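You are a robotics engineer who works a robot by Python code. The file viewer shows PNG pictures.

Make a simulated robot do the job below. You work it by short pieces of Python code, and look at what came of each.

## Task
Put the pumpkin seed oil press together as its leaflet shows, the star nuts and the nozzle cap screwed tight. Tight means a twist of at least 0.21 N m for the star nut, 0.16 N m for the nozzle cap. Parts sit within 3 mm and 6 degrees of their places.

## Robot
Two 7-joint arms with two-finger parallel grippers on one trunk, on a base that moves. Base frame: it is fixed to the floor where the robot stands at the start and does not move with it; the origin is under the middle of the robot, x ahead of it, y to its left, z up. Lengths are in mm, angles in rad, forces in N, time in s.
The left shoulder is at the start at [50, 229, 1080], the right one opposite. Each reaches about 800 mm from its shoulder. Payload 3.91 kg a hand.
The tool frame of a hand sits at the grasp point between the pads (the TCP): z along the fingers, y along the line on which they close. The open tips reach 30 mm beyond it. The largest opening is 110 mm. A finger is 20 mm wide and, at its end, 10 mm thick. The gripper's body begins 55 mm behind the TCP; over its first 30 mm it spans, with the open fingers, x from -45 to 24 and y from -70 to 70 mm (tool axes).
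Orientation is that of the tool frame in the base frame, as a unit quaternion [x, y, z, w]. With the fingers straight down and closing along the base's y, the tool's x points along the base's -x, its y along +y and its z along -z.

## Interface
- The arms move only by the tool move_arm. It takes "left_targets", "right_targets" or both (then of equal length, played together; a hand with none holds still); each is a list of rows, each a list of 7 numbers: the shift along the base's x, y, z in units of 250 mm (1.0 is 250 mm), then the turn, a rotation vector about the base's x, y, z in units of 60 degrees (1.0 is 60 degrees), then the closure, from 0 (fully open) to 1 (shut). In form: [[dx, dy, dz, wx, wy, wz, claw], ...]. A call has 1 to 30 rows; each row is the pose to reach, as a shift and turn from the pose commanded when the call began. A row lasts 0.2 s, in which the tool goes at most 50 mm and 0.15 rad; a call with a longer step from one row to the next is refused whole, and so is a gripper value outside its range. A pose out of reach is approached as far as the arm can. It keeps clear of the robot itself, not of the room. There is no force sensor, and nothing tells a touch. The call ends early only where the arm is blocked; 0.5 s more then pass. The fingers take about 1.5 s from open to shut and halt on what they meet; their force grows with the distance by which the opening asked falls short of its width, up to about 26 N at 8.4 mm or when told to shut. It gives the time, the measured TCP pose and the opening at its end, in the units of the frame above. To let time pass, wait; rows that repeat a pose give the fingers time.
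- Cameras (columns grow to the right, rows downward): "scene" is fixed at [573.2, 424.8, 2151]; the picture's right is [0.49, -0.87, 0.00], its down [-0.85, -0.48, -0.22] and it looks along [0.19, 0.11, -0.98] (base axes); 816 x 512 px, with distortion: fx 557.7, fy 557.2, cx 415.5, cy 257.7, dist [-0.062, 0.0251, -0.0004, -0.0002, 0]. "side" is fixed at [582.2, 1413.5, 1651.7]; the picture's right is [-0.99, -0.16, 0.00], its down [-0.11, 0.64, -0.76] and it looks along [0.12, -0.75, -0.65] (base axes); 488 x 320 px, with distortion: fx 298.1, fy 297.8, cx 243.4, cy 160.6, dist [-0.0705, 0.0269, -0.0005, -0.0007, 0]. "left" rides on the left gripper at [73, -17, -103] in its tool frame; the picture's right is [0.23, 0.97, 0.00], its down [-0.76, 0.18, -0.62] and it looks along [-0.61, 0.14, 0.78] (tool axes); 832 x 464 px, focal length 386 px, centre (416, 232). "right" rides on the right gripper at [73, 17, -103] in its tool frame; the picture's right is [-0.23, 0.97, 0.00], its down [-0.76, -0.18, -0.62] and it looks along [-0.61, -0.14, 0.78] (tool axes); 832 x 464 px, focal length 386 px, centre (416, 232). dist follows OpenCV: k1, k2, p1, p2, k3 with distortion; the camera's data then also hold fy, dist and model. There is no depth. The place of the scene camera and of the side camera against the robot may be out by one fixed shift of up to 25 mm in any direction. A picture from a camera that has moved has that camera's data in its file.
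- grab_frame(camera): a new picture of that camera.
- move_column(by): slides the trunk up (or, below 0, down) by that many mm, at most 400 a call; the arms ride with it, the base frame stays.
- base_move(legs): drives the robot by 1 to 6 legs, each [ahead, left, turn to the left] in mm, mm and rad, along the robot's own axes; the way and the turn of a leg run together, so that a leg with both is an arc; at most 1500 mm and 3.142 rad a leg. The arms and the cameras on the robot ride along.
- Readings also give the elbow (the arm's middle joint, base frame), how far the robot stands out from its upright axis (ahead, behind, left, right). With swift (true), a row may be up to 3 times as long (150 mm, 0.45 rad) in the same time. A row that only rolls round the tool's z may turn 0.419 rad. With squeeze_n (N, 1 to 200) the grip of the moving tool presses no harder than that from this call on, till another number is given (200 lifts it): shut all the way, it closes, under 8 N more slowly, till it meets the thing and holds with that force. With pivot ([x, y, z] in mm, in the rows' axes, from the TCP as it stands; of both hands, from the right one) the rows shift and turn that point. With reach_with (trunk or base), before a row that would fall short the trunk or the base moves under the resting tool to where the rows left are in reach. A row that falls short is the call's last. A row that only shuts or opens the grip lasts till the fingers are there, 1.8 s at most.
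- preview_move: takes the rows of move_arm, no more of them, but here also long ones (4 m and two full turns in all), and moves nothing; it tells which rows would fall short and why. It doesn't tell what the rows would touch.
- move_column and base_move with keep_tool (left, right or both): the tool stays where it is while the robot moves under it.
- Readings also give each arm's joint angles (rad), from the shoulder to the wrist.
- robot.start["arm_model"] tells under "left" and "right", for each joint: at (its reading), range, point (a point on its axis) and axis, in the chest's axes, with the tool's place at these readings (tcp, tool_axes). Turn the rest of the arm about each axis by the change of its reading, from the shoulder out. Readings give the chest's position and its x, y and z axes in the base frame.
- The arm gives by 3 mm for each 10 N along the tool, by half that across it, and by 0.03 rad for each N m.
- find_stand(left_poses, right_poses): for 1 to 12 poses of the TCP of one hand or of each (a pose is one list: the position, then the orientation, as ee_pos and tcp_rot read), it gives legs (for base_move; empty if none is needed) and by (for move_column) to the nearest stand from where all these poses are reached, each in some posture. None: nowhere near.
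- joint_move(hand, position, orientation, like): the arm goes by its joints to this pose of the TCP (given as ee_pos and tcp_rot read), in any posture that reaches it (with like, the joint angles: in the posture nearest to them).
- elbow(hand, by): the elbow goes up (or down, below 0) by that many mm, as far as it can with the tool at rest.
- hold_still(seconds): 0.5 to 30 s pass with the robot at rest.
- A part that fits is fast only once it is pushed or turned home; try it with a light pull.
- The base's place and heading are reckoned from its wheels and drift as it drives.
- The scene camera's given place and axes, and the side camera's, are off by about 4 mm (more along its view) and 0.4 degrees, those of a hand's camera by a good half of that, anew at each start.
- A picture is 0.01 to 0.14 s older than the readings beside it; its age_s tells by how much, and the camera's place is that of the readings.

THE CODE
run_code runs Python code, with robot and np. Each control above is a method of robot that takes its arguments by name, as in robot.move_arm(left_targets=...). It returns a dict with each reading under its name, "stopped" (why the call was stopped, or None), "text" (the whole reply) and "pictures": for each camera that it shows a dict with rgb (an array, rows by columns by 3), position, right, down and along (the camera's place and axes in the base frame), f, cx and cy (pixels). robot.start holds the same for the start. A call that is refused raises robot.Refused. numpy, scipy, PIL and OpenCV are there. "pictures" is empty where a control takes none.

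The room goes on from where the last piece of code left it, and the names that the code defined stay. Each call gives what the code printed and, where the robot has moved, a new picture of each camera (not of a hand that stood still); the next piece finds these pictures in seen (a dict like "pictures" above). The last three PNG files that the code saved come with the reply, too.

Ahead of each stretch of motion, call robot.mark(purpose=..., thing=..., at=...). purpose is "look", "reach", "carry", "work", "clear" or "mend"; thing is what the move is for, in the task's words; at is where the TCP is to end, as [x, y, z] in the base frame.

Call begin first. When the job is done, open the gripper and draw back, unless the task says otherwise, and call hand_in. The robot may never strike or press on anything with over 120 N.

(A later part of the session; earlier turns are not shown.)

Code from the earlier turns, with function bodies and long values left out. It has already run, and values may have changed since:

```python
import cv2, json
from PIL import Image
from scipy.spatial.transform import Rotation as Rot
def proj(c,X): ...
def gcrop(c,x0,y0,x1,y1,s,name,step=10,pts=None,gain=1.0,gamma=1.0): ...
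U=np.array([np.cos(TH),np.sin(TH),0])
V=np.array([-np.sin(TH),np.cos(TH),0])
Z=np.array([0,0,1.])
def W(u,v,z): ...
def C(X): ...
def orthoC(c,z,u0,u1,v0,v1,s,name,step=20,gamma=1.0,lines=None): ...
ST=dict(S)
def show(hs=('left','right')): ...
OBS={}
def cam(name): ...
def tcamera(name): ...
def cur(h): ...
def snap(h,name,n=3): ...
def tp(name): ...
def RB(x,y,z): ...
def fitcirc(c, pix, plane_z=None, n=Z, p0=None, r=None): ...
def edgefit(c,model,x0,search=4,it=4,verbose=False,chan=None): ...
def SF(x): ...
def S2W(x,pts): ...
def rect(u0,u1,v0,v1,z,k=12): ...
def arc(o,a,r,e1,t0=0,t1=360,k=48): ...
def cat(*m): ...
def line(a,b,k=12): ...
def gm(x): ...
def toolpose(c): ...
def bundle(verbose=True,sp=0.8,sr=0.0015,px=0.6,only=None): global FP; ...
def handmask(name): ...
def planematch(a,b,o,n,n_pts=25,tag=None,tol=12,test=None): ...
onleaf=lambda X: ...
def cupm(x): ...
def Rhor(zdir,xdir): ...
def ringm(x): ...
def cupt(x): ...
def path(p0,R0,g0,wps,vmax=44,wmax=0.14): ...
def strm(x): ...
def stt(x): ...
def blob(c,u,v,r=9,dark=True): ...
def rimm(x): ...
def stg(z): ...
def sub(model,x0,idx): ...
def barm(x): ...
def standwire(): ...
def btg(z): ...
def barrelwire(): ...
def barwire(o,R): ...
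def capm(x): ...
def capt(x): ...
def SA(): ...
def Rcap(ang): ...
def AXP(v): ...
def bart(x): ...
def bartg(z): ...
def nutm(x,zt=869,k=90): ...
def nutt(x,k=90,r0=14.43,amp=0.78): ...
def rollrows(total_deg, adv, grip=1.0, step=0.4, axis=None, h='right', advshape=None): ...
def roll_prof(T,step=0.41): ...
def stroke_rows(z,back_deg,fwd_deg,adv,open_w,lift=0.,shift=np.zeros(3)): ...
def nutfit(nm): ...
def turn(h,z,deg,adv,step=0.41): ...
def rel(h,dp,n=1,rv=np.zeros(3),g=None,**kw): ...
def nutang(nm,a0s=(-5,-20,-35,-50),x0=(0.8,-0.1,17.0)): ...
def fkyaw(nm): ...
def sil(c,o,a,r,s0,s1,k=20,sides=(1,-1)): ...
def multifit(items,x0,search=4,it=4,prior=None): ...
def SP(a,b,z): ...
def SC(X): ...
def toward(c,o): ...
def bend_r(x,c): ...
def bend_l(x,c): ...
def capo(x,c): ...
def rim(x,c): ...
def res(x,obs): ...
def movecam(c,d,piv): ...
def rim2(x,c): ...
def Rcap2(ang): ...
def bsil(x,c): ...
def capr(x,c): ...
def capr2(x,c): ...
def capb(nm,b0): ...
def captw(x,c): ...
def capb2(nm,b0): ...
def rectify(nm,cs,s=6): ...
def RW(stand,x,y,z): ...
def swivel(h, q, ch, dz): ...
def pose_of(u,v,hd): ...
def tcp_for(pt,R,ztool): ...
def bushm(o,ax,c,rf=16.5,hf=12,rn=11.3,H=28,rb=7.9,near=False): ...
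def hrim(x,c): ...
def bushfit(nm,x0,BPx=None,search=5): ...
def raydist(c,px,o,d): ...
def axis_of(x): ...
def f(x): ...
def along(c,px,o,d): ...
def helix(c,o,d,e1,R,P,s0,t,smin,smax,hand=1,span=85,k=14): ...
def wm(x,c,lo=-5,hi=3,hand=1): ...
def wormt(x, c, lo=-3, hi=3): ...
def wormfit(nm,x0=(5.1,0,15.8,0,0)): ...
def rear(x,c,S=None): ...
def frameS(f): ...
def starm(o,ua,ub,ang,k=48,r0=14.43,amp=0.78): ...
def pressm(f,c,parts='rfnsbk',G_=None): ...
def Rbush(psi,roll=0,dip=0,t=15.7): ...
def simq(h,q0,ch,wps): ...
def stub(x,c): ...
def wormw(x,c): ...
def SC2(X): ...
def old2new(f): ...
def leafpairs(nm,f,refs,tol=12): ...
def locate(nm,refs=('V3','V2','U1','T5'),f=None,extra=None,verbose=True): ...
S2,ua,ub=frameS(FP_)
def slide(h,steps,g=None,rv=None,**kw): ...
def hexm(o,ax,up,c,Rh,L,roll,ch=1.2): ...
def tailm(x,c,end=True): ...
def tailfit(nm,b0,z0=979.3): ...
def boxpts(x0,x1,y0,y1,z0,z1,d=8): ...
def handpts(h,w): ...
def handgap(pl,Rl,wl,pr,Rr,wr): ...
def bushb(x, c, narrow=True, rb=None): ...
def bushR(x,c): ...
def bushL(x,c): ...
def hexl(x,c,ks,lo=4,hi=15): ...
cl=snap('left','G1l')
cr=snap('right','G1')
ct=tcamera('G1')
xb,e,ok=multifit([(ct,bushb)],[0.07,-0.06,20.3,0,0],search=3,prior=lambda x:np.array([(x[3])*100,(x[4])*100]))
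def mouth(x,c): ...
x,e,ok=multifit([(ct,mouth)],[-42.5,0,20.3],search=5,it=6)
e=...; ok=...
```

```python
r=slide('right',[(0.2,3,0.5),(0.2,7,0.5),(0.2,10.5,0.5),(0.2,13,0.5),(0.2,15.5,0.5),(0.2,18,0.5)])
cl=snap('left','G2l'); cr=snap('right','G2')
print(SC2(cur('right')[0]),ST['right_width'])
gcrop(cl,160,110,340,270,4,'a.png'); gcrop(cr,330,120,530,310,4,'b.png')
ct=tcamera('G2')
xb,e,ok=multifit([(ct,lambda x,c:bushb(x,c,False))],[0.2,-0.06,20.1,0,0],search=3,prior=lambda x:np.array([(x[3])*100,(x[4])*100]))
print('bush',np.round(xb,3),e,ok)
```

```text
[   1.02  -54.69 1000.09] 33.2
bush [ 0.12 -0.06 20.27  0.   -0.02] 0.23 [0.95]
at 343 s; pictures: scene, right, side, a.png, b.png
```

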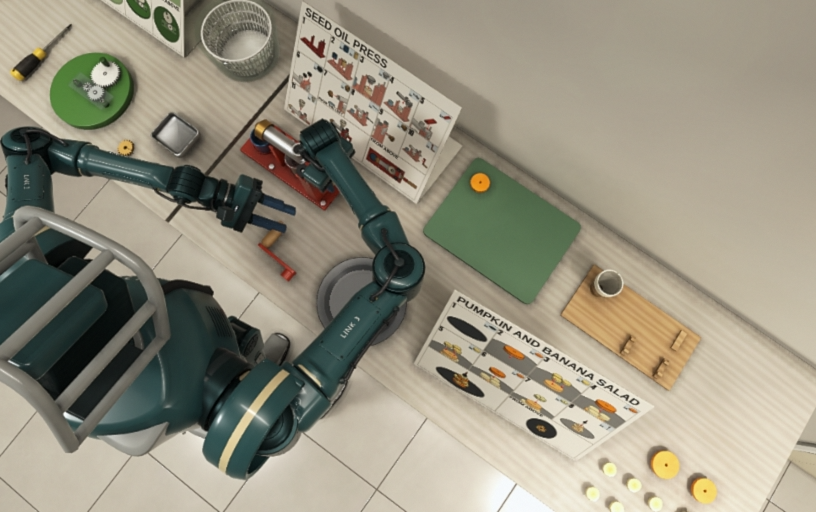

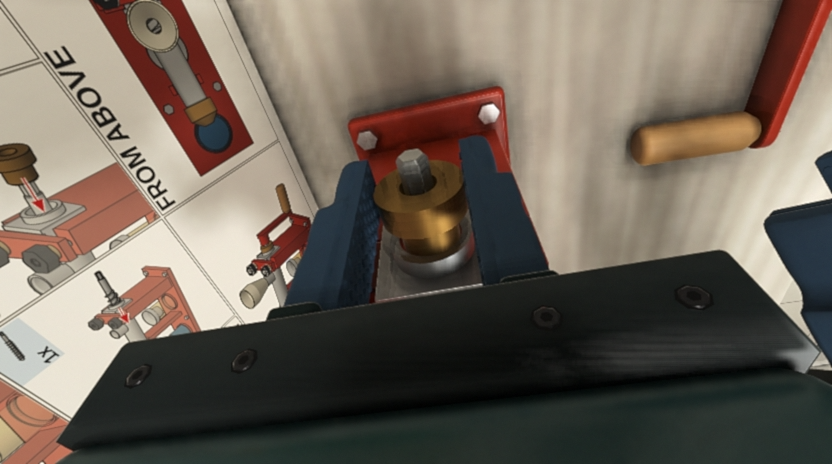

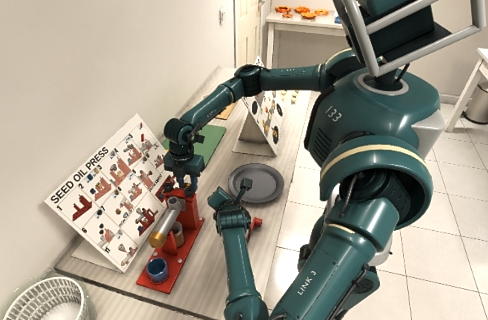

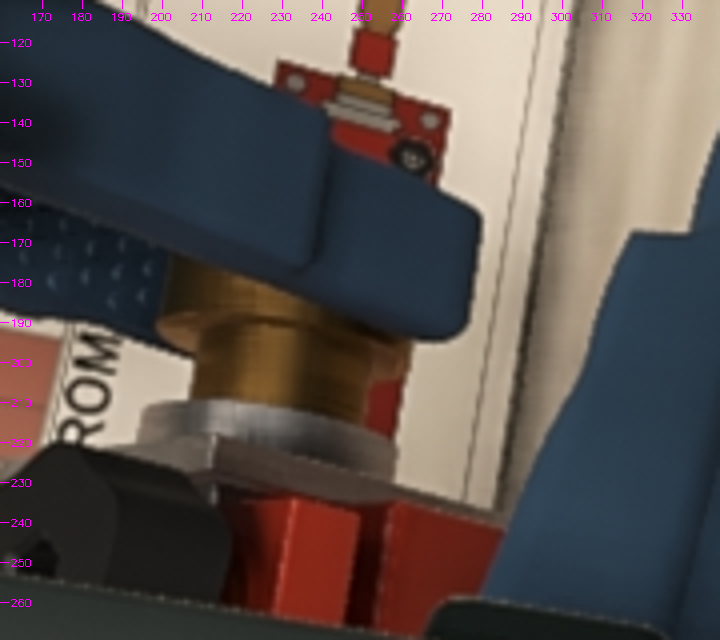

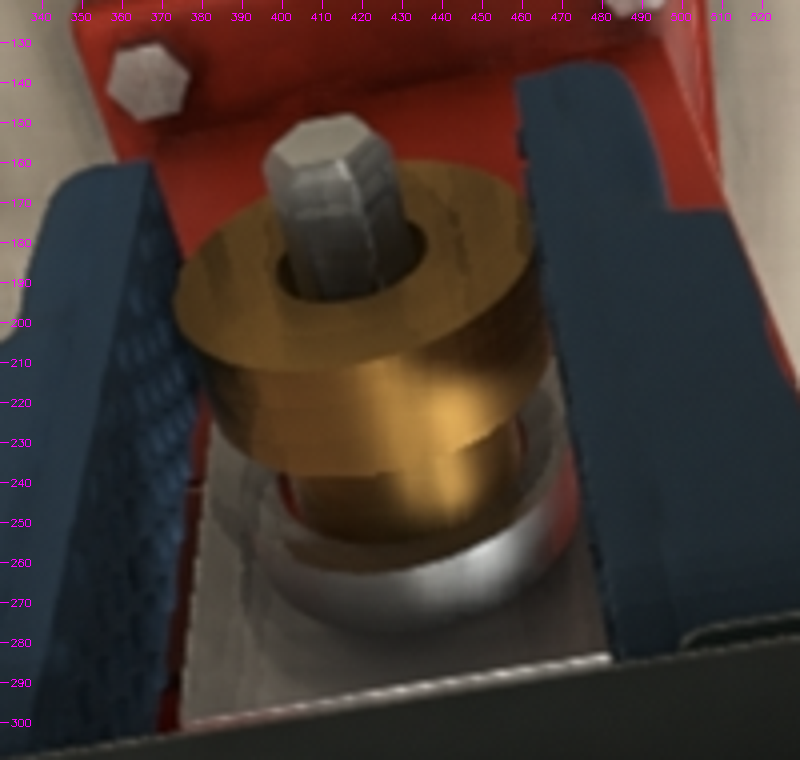

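```python
r=slide('right',[(0,3.5,0),(0,7,0),(0,10,0),(0,12.5,0),(0,14,0),(0,15.5,0)])
cl=snap('left','G3l'); cr=snap('right','G3')
print(SC2(cur('right')[0]),ST['right_width'])
gcrop(cl,160,130,340,270,5,'a.png'); gcrop(cr,330,100,530,310,4,'b.png')
ct=tcamera('G3')
xb,e,ok=multifit([(ct,lambda x,c:bushb(x,c,False))],[0.2,-0.06,20.1,0,0],search=3,prior=lambda x:np.array([(x[3])*100,(x[4])*100]))
print('bush',np.round(xb,3),e,ok)
```

```text
[   1.81  -41.62 1000.47] 33.2
bush [-0.14 -0.07 20.72  0.   -0.02] 0.21 [0.92]
at 345 s; pictures: scene, right, side, a.png, b.png
```

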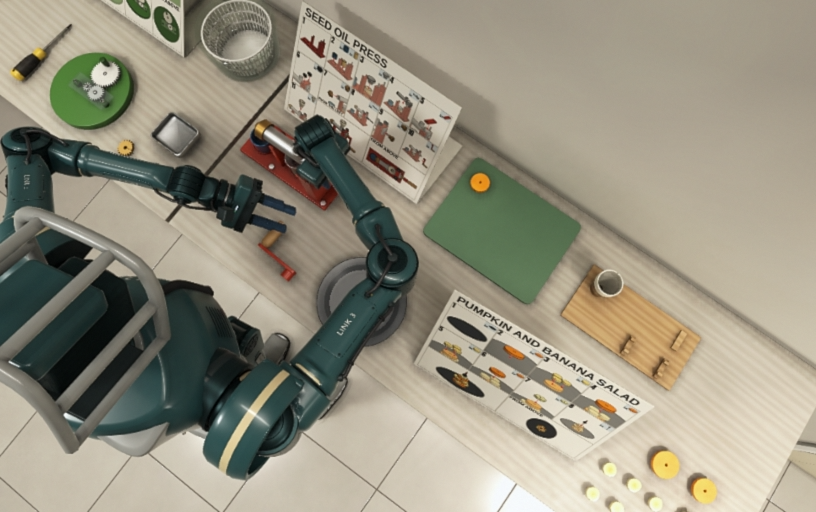

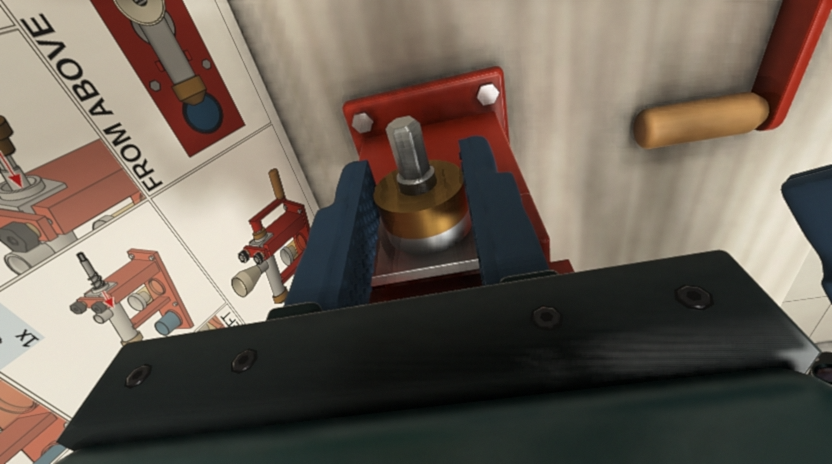

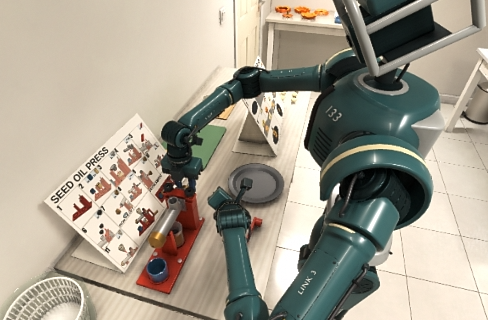

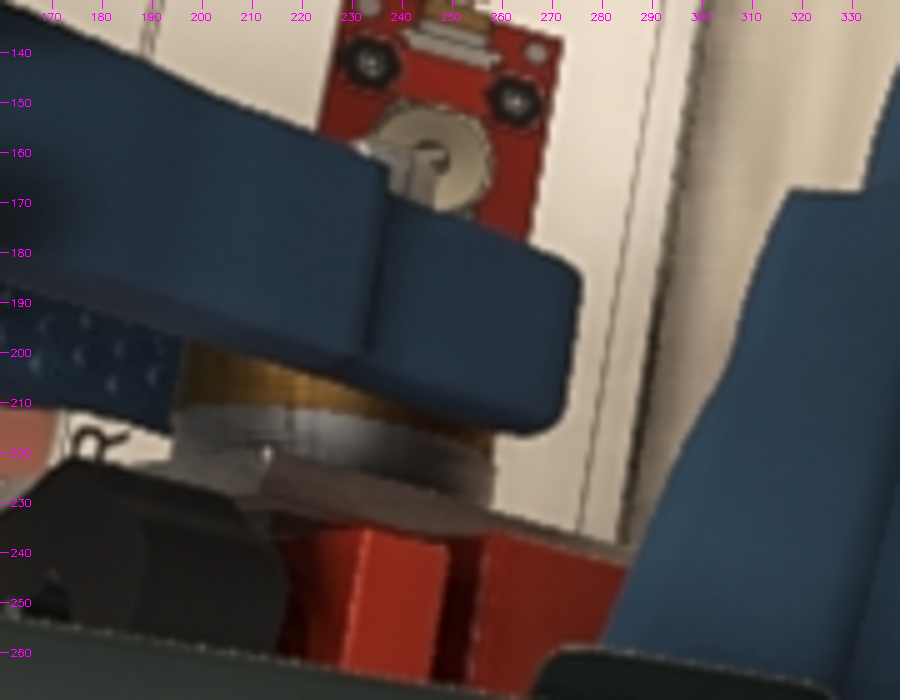

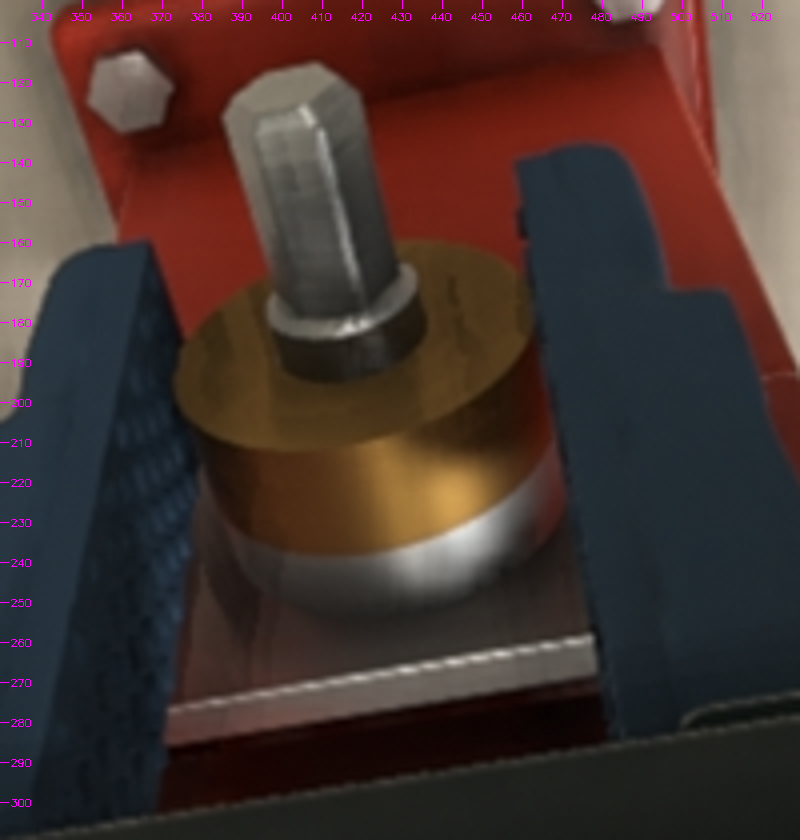

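```python
r=slide('right',[(0,-2,0),(0,-3.6,0)])
cl=snap('left','G4l'); cr=snap('right','G4')
print(SC2(cur('right')[0]),ST['right_width'])
gcrop(cl,160,130,340,270,5,'a.png'); gcrop(cr,330,100,530,310,4,'b.png')
ct=tcamera('G4')
xb,e,ok=multifit([(ct,lambda x,c:bushb(x,c,False))],[0.2,-0.06,20.1,0,0],search=3,prior=lambda x:np.array([(x[3])*100,(x[4])*100]))
print('bush',np.round(xb,3),e,ok)
```

```text
[   1.84  -42.63 1000.19] 33.2
bush [-0.18 -0.09 20.87  0.    0.  ] 0.22 [0.96]
at 345 s; pictures: scene, side, a.png, b.png
```

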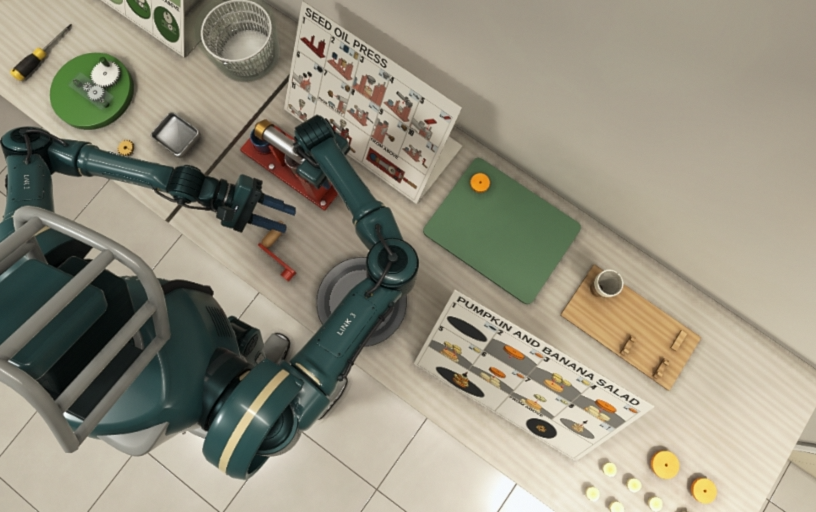

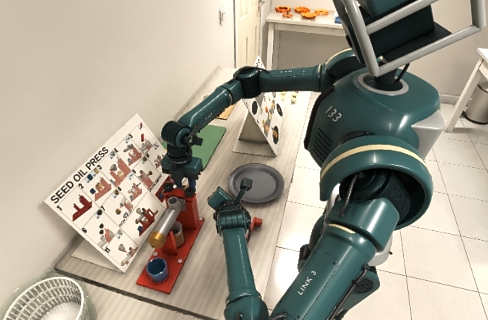

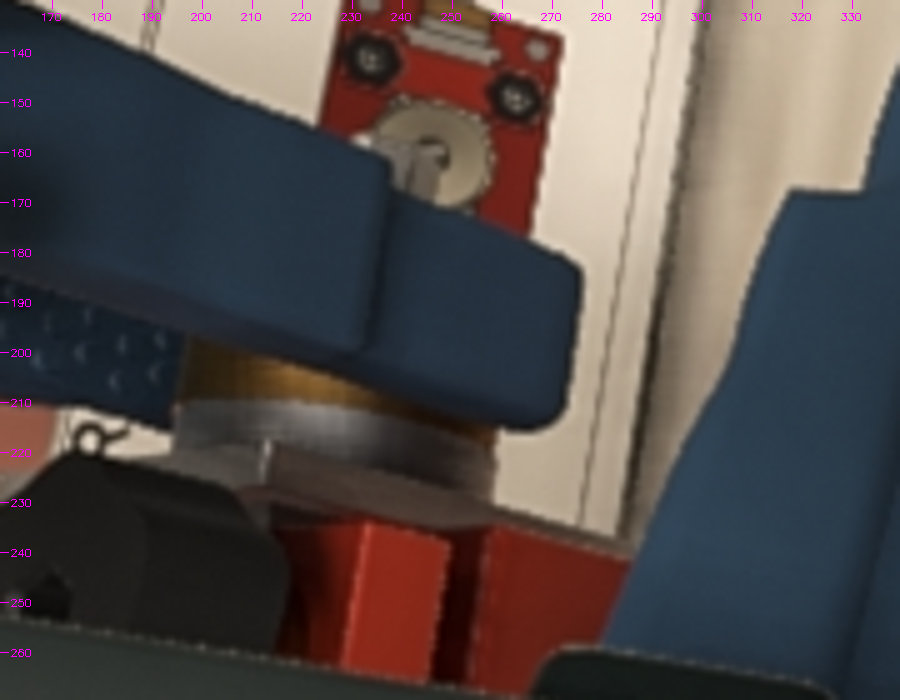

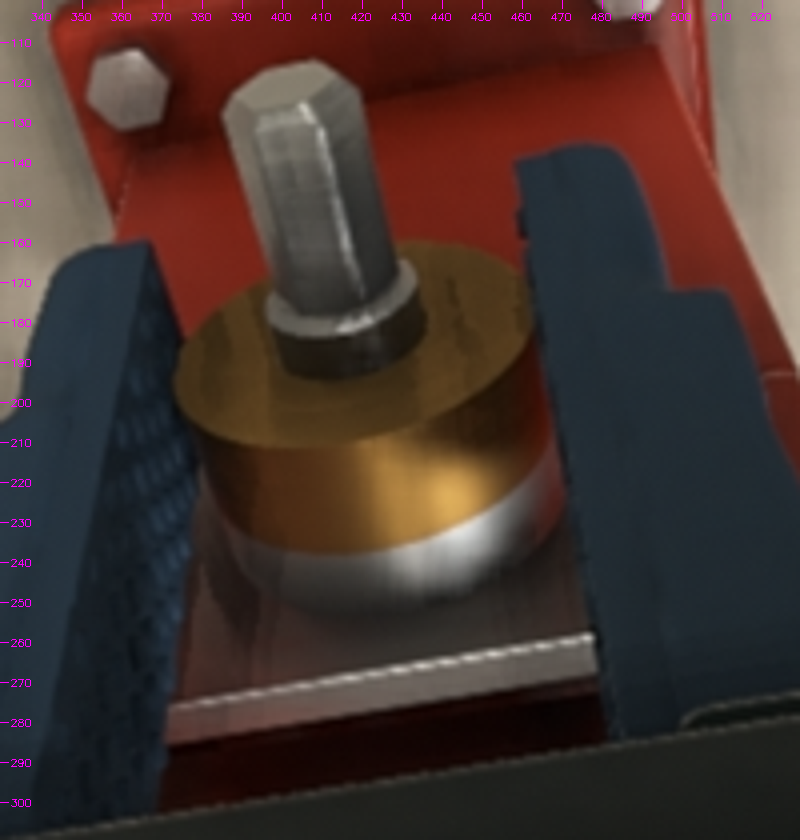

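```python
r=slide('right',[(0,-1.5,0)])
cl=snap('left','G5l'); cr=snap('right','G5')
print(SC2(cur('right')[0]),ST['right_width'])
gcrop(cl,160,130,340,270,5,'a.png'); gcrop(cr,330,100,530,310,4,'b.png')
ct=tcamera('G5')
xb,e,ok=multifit([(ct,lambda x,c:bushb(x,c,False))],[0.2,-0.06,20.1,0,0],search=3,prior=lambda x:np.array([(x[3])*100,(x[4])*100]))
print('bush',np.round(xb,3),e,ok)
```

```text
[   0.58  -44.4  1000.06] 33.2
bush [ 0.1  -0.02 20.4   0.    0.  ] 0.04 [0.96]
at 346 s; pictures: scene, side, a.png, b.png
```

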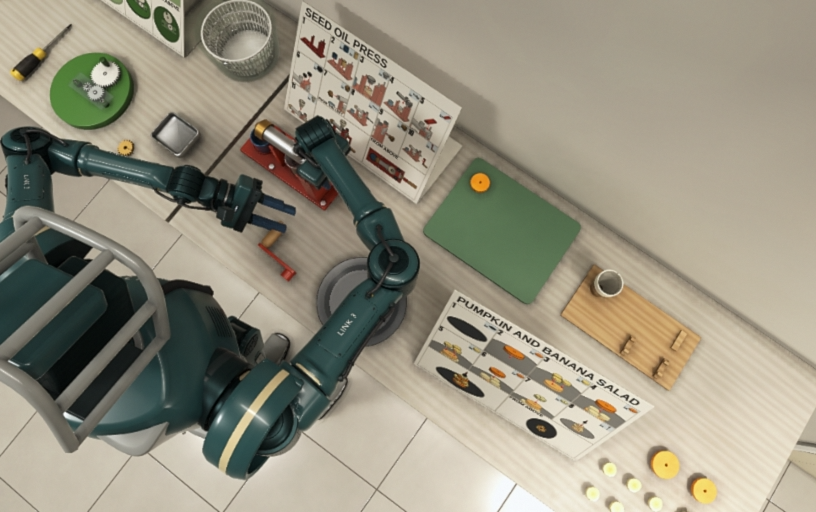

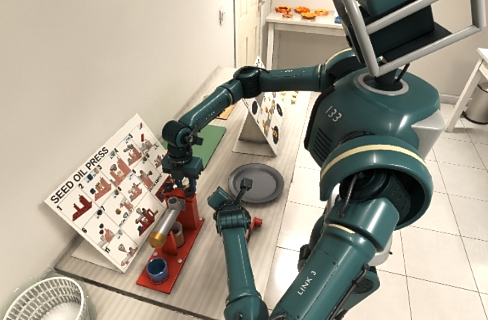

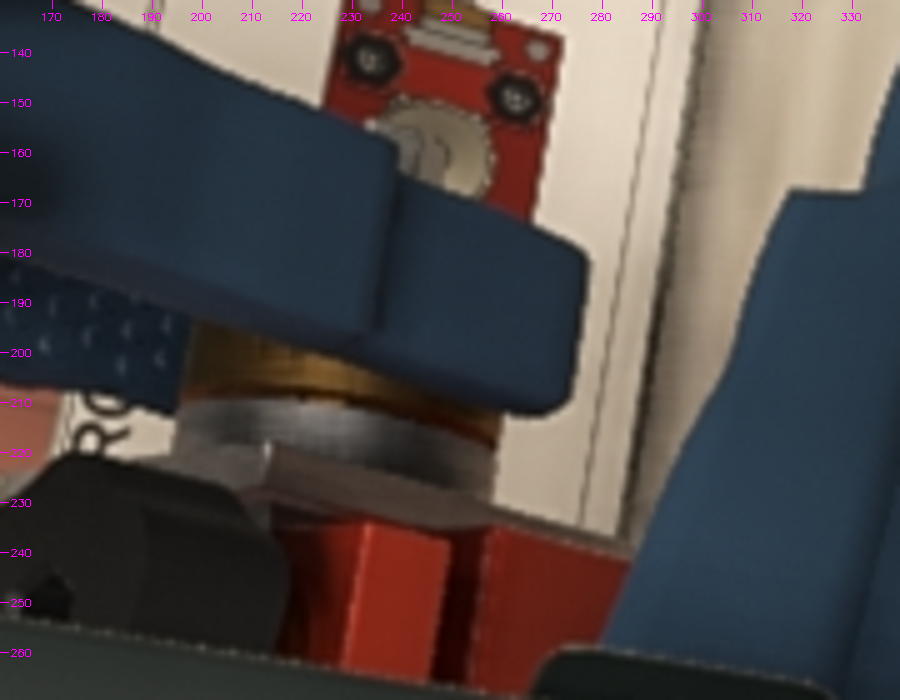

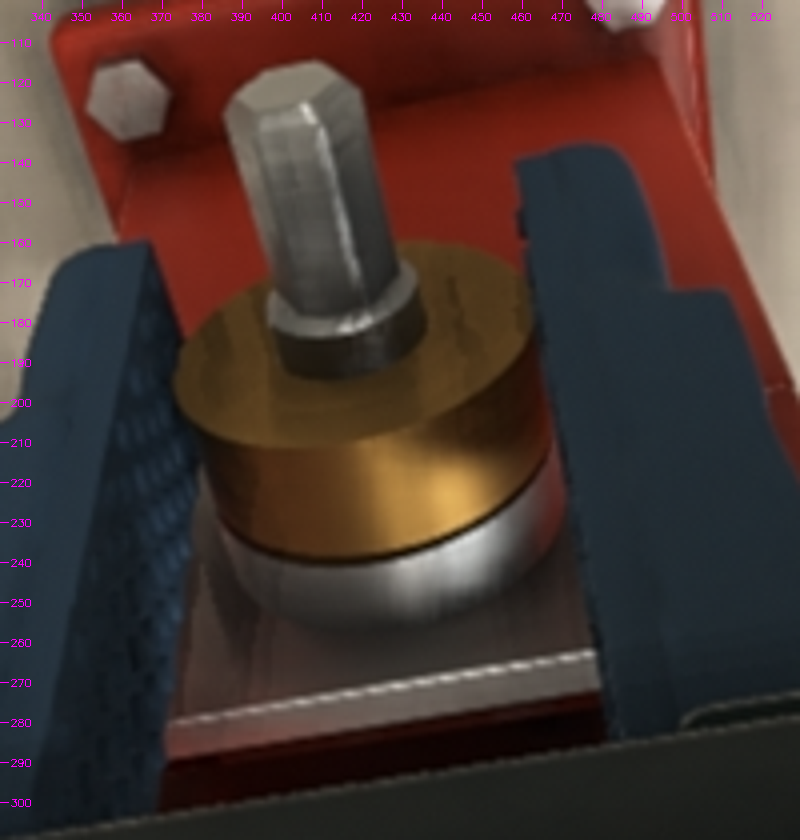

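```python
r=slide('right',[(0,2,0),(0,4,0),(0,5.5,0),(0,5.5,0),(0,2.4,0)])
cl=snap('left','G6l'); cr=snap('right','G6')
print(SC2(cur('right')[0]),ST['right_width'])
gcrop(cl,160,130,340,270,5,'a.png'); gcrop(cr,330,100,530,310,4,'b.png')
ct=tcamera('G6')
xb,e,ok=multifit([(ct,lambda x,c:bushb(x,c,False))],[0.2,-0.06,20.1,0,0],search=3,prior=lambda x:np.array([(x[3])*100,(x[4])*100]))
print('bush',np.round(xb,3),e,ok)
locate('G6'); locate('G6l')
x,m=tailfit('G6',-48.5)
```

```text
[   1.25  -42.8  1000.49] 33.2
bush [-0.1  -0.08 20.84  0.    0.  ] 0.22 [0.92]
G6 206 pts; shift a,b,z [-0.31  0.4  -0.17] rot mrad [-1.3 -0.2  0.8] res px 0.25
G6l 69 pts; shift a,b,z [ 0.15 -0.12 -0.42] rot mrad [0.8 1.1 0. ] res px 0.15
G6 shoulder [  0.43 -51.31 982.34] roll -1.0 0.23 [0.98]
at 347 s; pictures: scene, side, a.png, b.png
```

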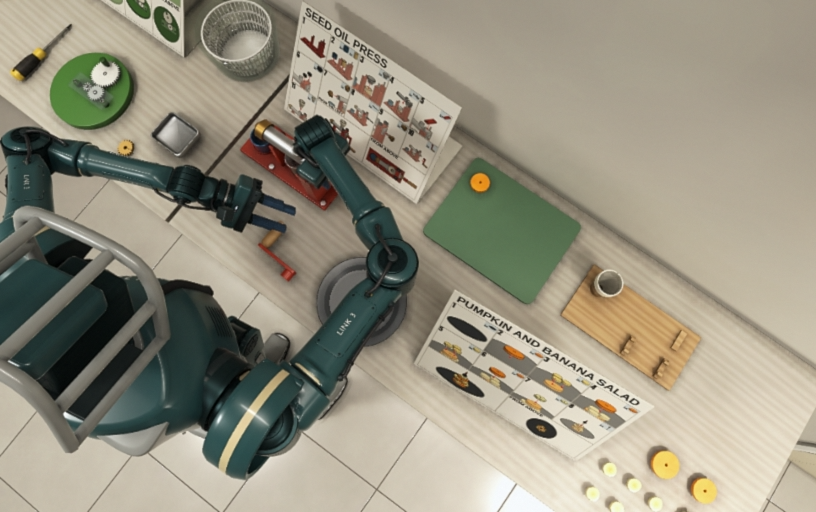

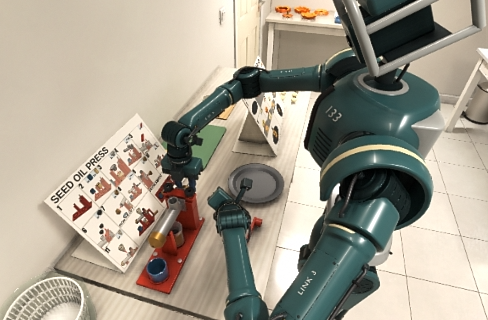

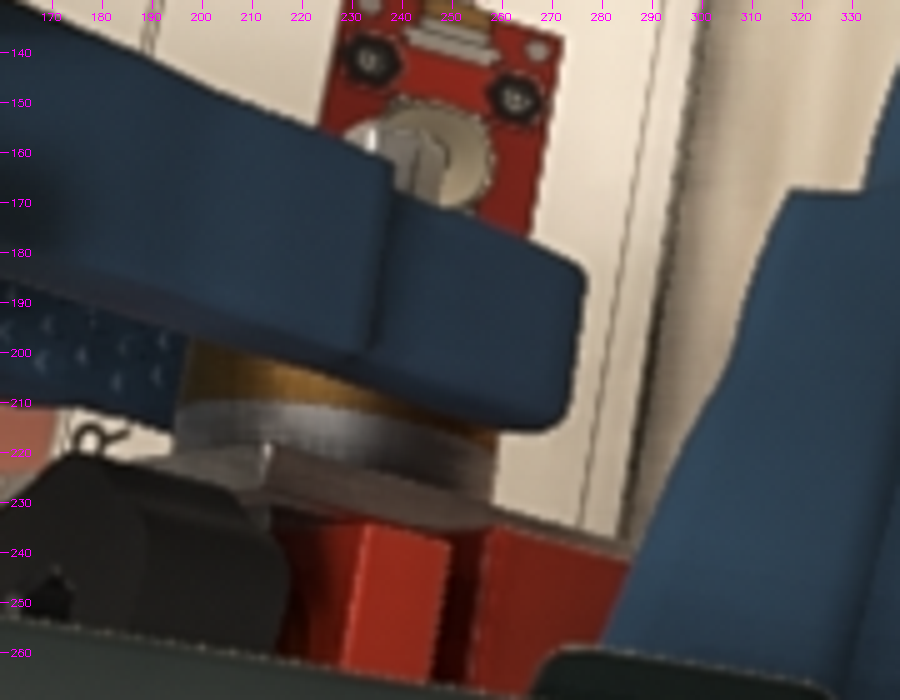

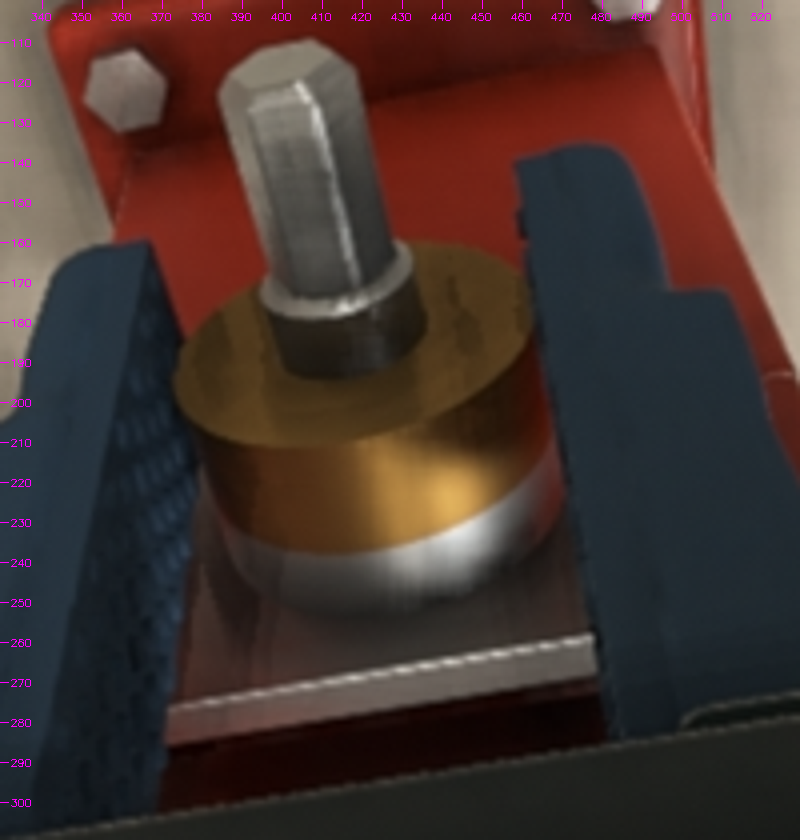

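```python
print(list(OBS.keys()))
for nm in ('G0','G0l','G6l','F3','E1','E2'):
    if nm in OBS: print(nm, OBS[nm]['hand'], C(OBS[nm]['position']))
locate('G0')
orthoC(cam('G0'),863,500,680,790,970,5,'a.png')
orthoC(cam('G6l'),863,500,680,790,970,5,'b.png')
gcrop(cam('G6l'),560,130,740,350,4,'c.png')
```

```text
['A0', 'A1', 'A2', 'A3', 'A4', 'A5', 'A6', 'B0', 'L0', 'B0l', 'B1', 'B2', 'B2b', 'B3', 'B3b', 'B4', 'B5', 'B6', 'P0', 'P0l', 'P1', 'P2', 'P3', 'P4', 'P5', 'P6', 'P7', 'P8', 'P9', 'Q0', 'Q1', 'Q2', 'Q3', 'Q4', 'Q5', 'Q6', 'Q7', 'Q8', 'Q9', 'Q10', 'Q11', 'Q12', 'Q13l', 'R0', 'R0r', 'R1', 'R2', 'R3', 'R4', 'R5', 'R6', 'R6r', 'R7', 'R7r', 'R8', 'R8r', 'S0l', 'S0', 'S1', 'S1l', 'S2', 'S3', 'S3l', 'S4', 'T0', 'T1', 'T2', 'T3', 'T3l', 'T4', 'T4l', 'T5', 'T5l', 'U0', 'U0l', 'U1', 'U1l', 'U2', 'U2l', 'U3', 'U4', 'U4l', 'U5', 'U5l', 'U6', 'U6l', 'U7', 'U8', 'U9', 'U10', 'U11', 'U11l', 'U12', 'U12l', 'V0', 'V1', 'V2', 'V2l', 'V3', 'V3l', 'V4', 'V4l', 'V5', 'V5l', 'V6', 'V6l', 'V7', 'V7l', 'V8', 'V8l', 'V9', 'V9l', 'V10', 'V10l', 'V11', 'V11l', 'V12', 'V12l', 'V13', 'V13l', 'V14', 'V14l', 'V15', 'V15l', 'V16', 'V16l', 'V17', 'V17l', 'V18', 'V18l', 'W0', 'W1', 'W2', 'W2l', 'W3', 'W3l', 'W4', 'W4l', 'W5', 'W5l', 'X0', 'X0l', 'X1', 'X1l', 'X2', 'X2l', 'X3', 'X3l', 'X4', 'X4l', 'X5', 'X5l', 'X6', 'X6l', 'Y0', 'Y1', 'Y2', 'Y3', 'Y4', 'Y5', 'Z0', 'Z0l', 'Z1', 'Z2', 'Z3', 'Z4', 'Z5', 'E0', 'E0l', 'E1', 'E1l', 'E2', 'E2l', 'E3', 'E3b', 'E4', 'E4l', 'E5', 'E6', 'E6l', 'E7', 'E7l', 'E8', 'F0', 'F0l', 'F1', 'F1l', 'F2', 'F3', 'F3l', 'G0l', 'G0', 'G1l', 'G1', 'G2l', 'G2', 'G3l', 'G3', 'G4l', 'G4', 'G5l', 'G5', 'G6l', 'G6']
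G0 right [ 748.73  725.06 1102.6 ]
G0l left [ 570.68  932.67 1114.8 ]
G6l left [ 571.39  933.56 1115.7 ]
F3 right [ 748.73  725.06 1102.6 ]
E1 right [ 747.16  682.9  1102.7 ]
E2 right [ 747.93  722.35 1105.3 ]
G0 269 pts; shift a,b,z [-0.62 -1.02  0.31] rot mrad [0.6 1.8 0.1] res px 0.22
at 347 s; pictures: a.png, b.png, c.png
```

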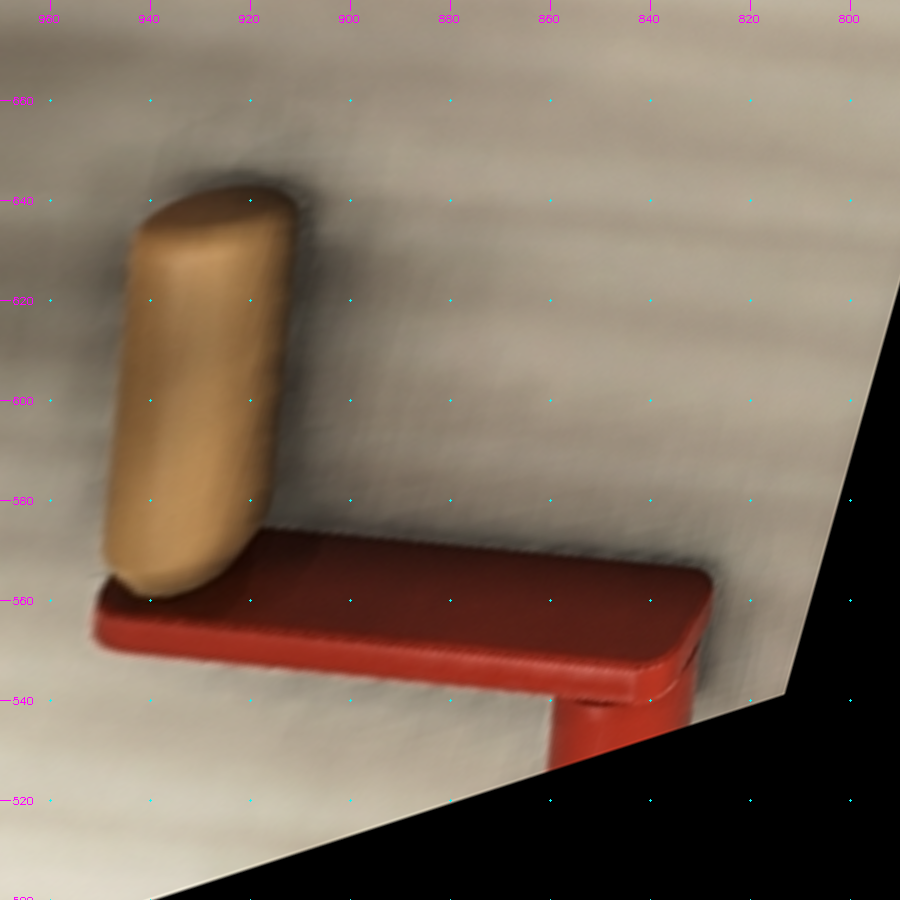

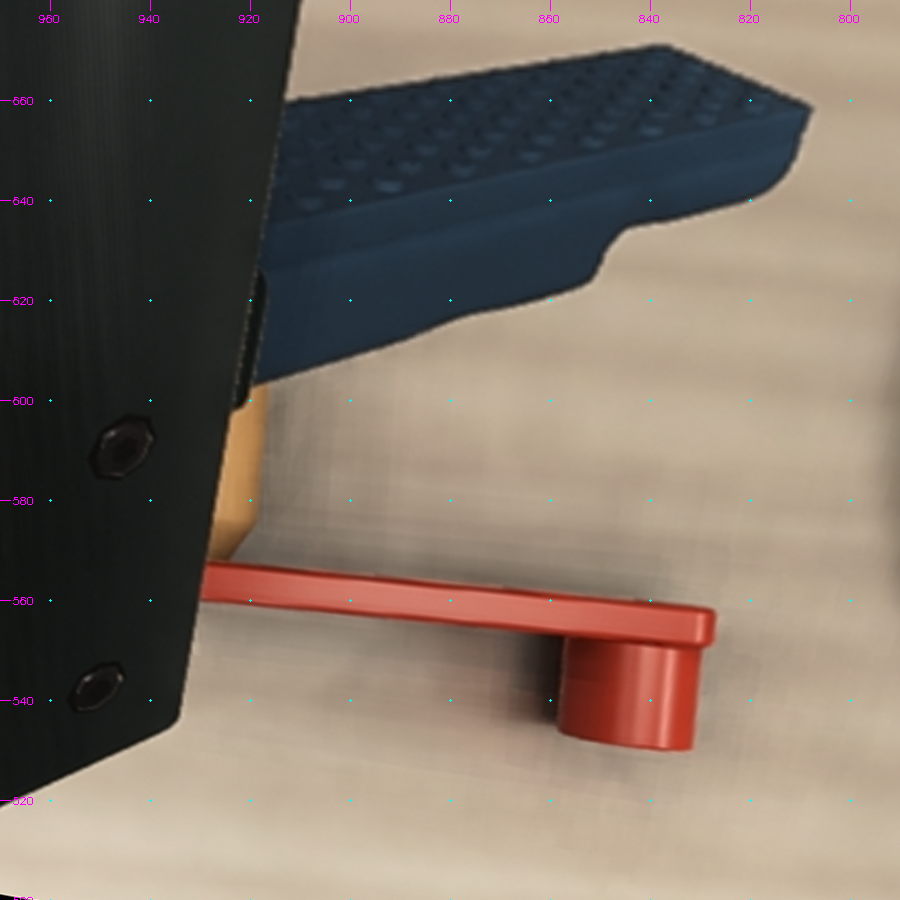

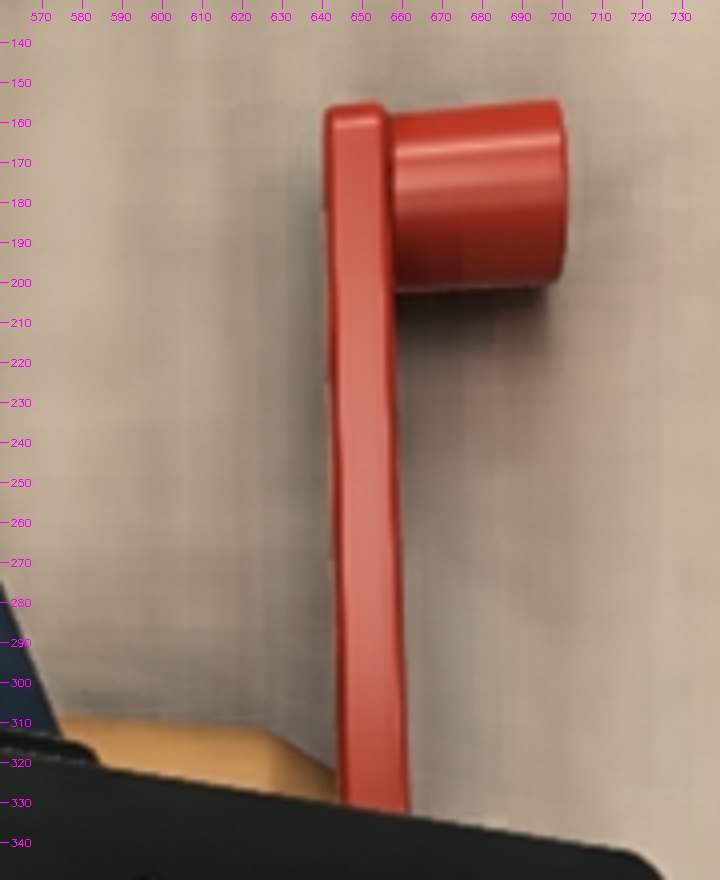

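```python
hubp=W(532,845,863)
for nm,c in OBS.items():
    if 'hand' not in c: continue
    pc=C(c['position']); uv=proj(c,hubp[None])[0]
    if (hubp-c['position'])@c['along']>0 and -40<uv[0]<870 and -40<uv[1]<400 and pc[0]<540: print(nm,c['hand'],np.round(pc),np.round(uv))
```

```text
V0 right [ 509. 1090. 1021.] [389. 362.]
at 347 s; pictures: none, as the robot has not moved
```

```python
def crankframe(x):
    # x: u,v,z of hub opening centre, yaw(deg) of e from -u, pitch (deg) of arm, roll(deg) of e about arm
    o=W(*x[:3]); Rm=Rot.from_rotvec(Z*np.radians(x[3])).as_matrix(); e=Rm@(-U); m=Rm@V
    Rp=Rot.from_rotvec(e*np.radians(x[4])).as_matrix(); m=Rp@m
    e=Rot.from_rotvec(m*np.radians(x[5])).as_matrix()@e
    return o,e,m
CP=np.array([12.5,20.,8.,12.5,13.,100.,87.,12.3,97.])  # rh, Lh, t, half width, end0, end1, R, rhandle, handle end (from opening)
def crankm(o,e,m,P,c,parts='hpH',ends=True):
    n=np.cross(e,m); out=[]; cp=c['position']
    if 'h' in parts:
        out+=[sil(c,o,-e,P[0],2,P[1]-6,10)]
    if 'o' in parts: out+=[arc(o,e,P[0]-0.3,toward(c,o),-70,70,20)]
    if 'p' in parts:
        cs=[(P[1],1),(P[1],-1),(P[1]+P[2],1),(P[1]+P[2],-1)]
        # two silhouette edges of the plate
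        mid=o-e*(P[1]+P[2]/2)+m*45; d=cp-mid; d-=m*(m@d); w=np.cross(m,d/np.linalg.norm(d))
        vals=[((o-e*a+n*s*P[3]-cp)@w)/abs((o-e*a+n*s*P[3]-cp)@(d/np.linalg.norm(d))) for a,s in cs]
        for k in (np.argmin(vals),np.argmax(vals)):
            a,s=cs[k]; b=o-e*a+n*s*P[3]; out+=[line(b+m*18,b+m*65,16)]
    if 'H' in parts: out+=[sil(c,o+m*P[6],-e,P[7],45,88,12)]
    return cat(*out)
views=[('G0','hpH'),('G6l','hop'),('G1','pH'),('G6','pH')]
for nm in('G1','G0l'): locate(nm)
def mk(parts):
    def f(x,c):
        P=CP.copy(); P[[0,2,3,6,7]]=x[6:11]
        return crankm(*crankframe(x),P,c,parts)
    return f
x0=[532,845,863.5,-4.5,0,0,12.5,8,12.5,87,12.3]
xk,e,ok=multifit([(cam(n),mk(p)) for n,p in views],x0,search=8,it=7,prior=lambda x:np.array([x[4]*0.5,x[5]*0.5,(x[2]-851-x[6])*0.3,(x[7]-8)*0.2]))
print(np.round(xk,2),e,ok)
gcrop(cam('G0'),600,10,832,250,4,'a.png',pts=proj(cam('G0'),mk('hpH')(xk,cam('G0'))[0]))
gcrop(cam('G6l'),560,130,740,350,4,'b.png',pts=proj(cam('G6l'),mk('hop')(xk,cam('G6l'))[0]))
gcrop(OBS['V0'],300,290,480,420,5,'c.png')
```

```text
G1 286 pts; shift a,b,z [-0.31 -0.54 -0.24] rot mrad [ 0.5  1.1 -0.1] res px 0.27
G0l 149 pts; shift a,b,z [ 0.74 -0.1  -0.56] rot mrad [-0.6 -0.8 -0.2] res px 0.11
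[532.33 845.57 863.38  -5.65  -0.72  -0.41  12.86   5.86  12.74  89.6   12.03] 0.23 [1.0, 0.96, 1.0, 0.88]
at 347 s; pictures: a.png, b.png, c.png
```

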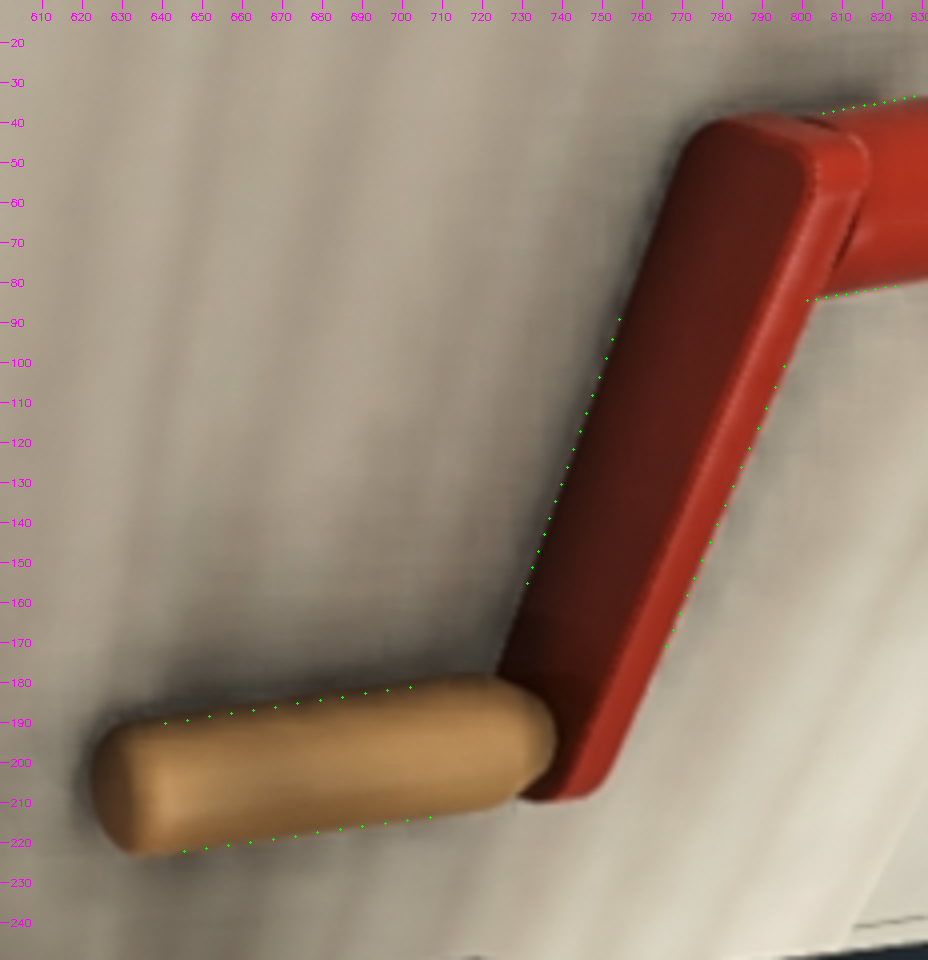

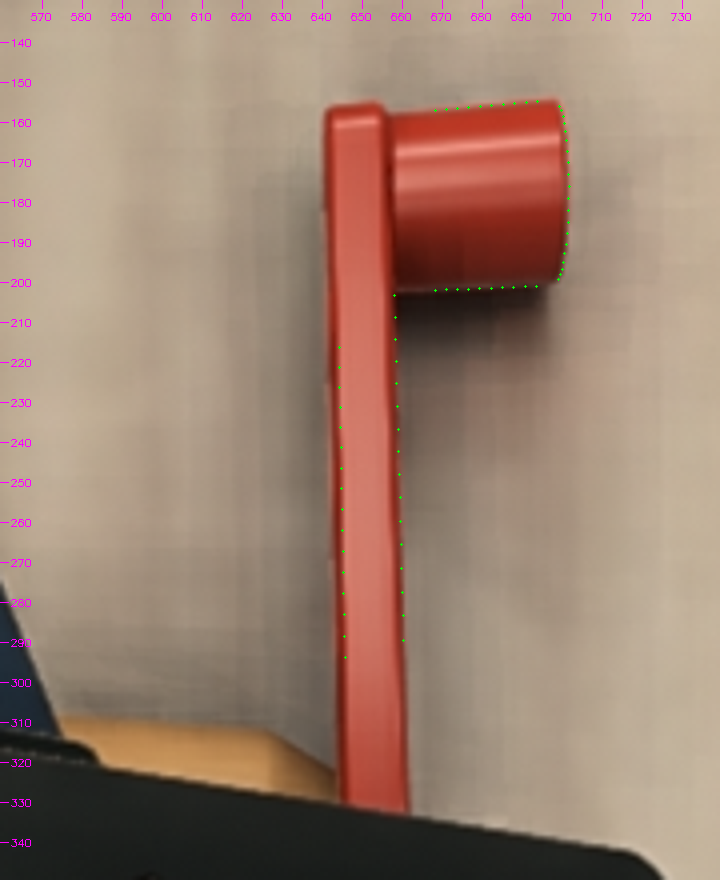

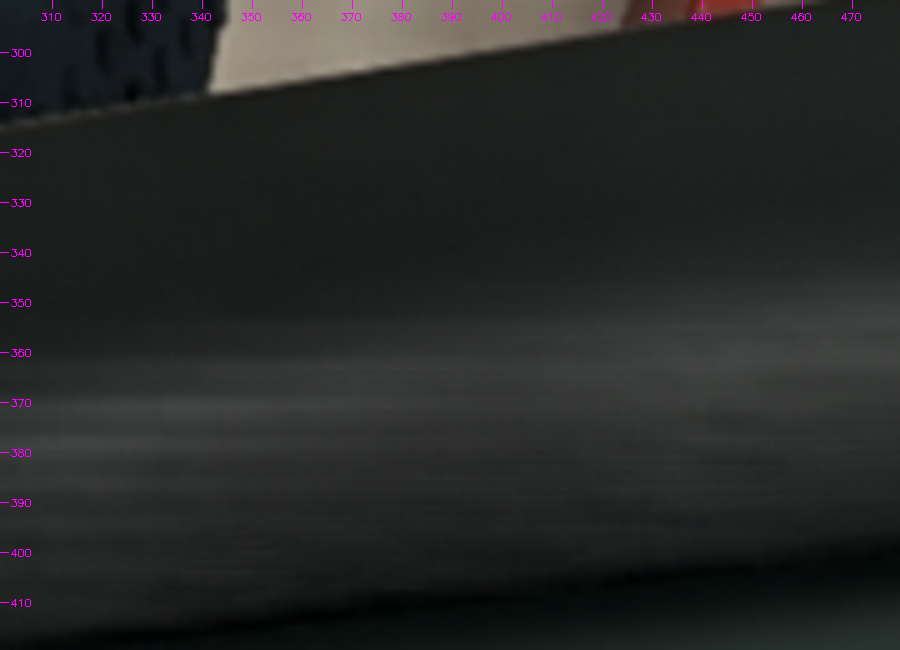

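```python
ims=[]
for nm in ('V3','V2','U1','T5','Z0','E0','F2','Y0','X0'):
    im=OBS[nm]['rgb'].copy(); cv2.putText(im,nm,(10,450),0,1,(255,255,0),2); ims.append(cv2.resize(im,(624,348)))
Image.fromarray(np.vstack([np.hstack(ims[i:i+3]) for i in (0,3,6)])).save('a.png')
import os; print([f for f in os.listdir('.') if f.endswith('.png')])
```

```text
['a.png', 'c.png', 'left.png', 'b.png', 'right.png']
at 347 s; pictures: a.png
```

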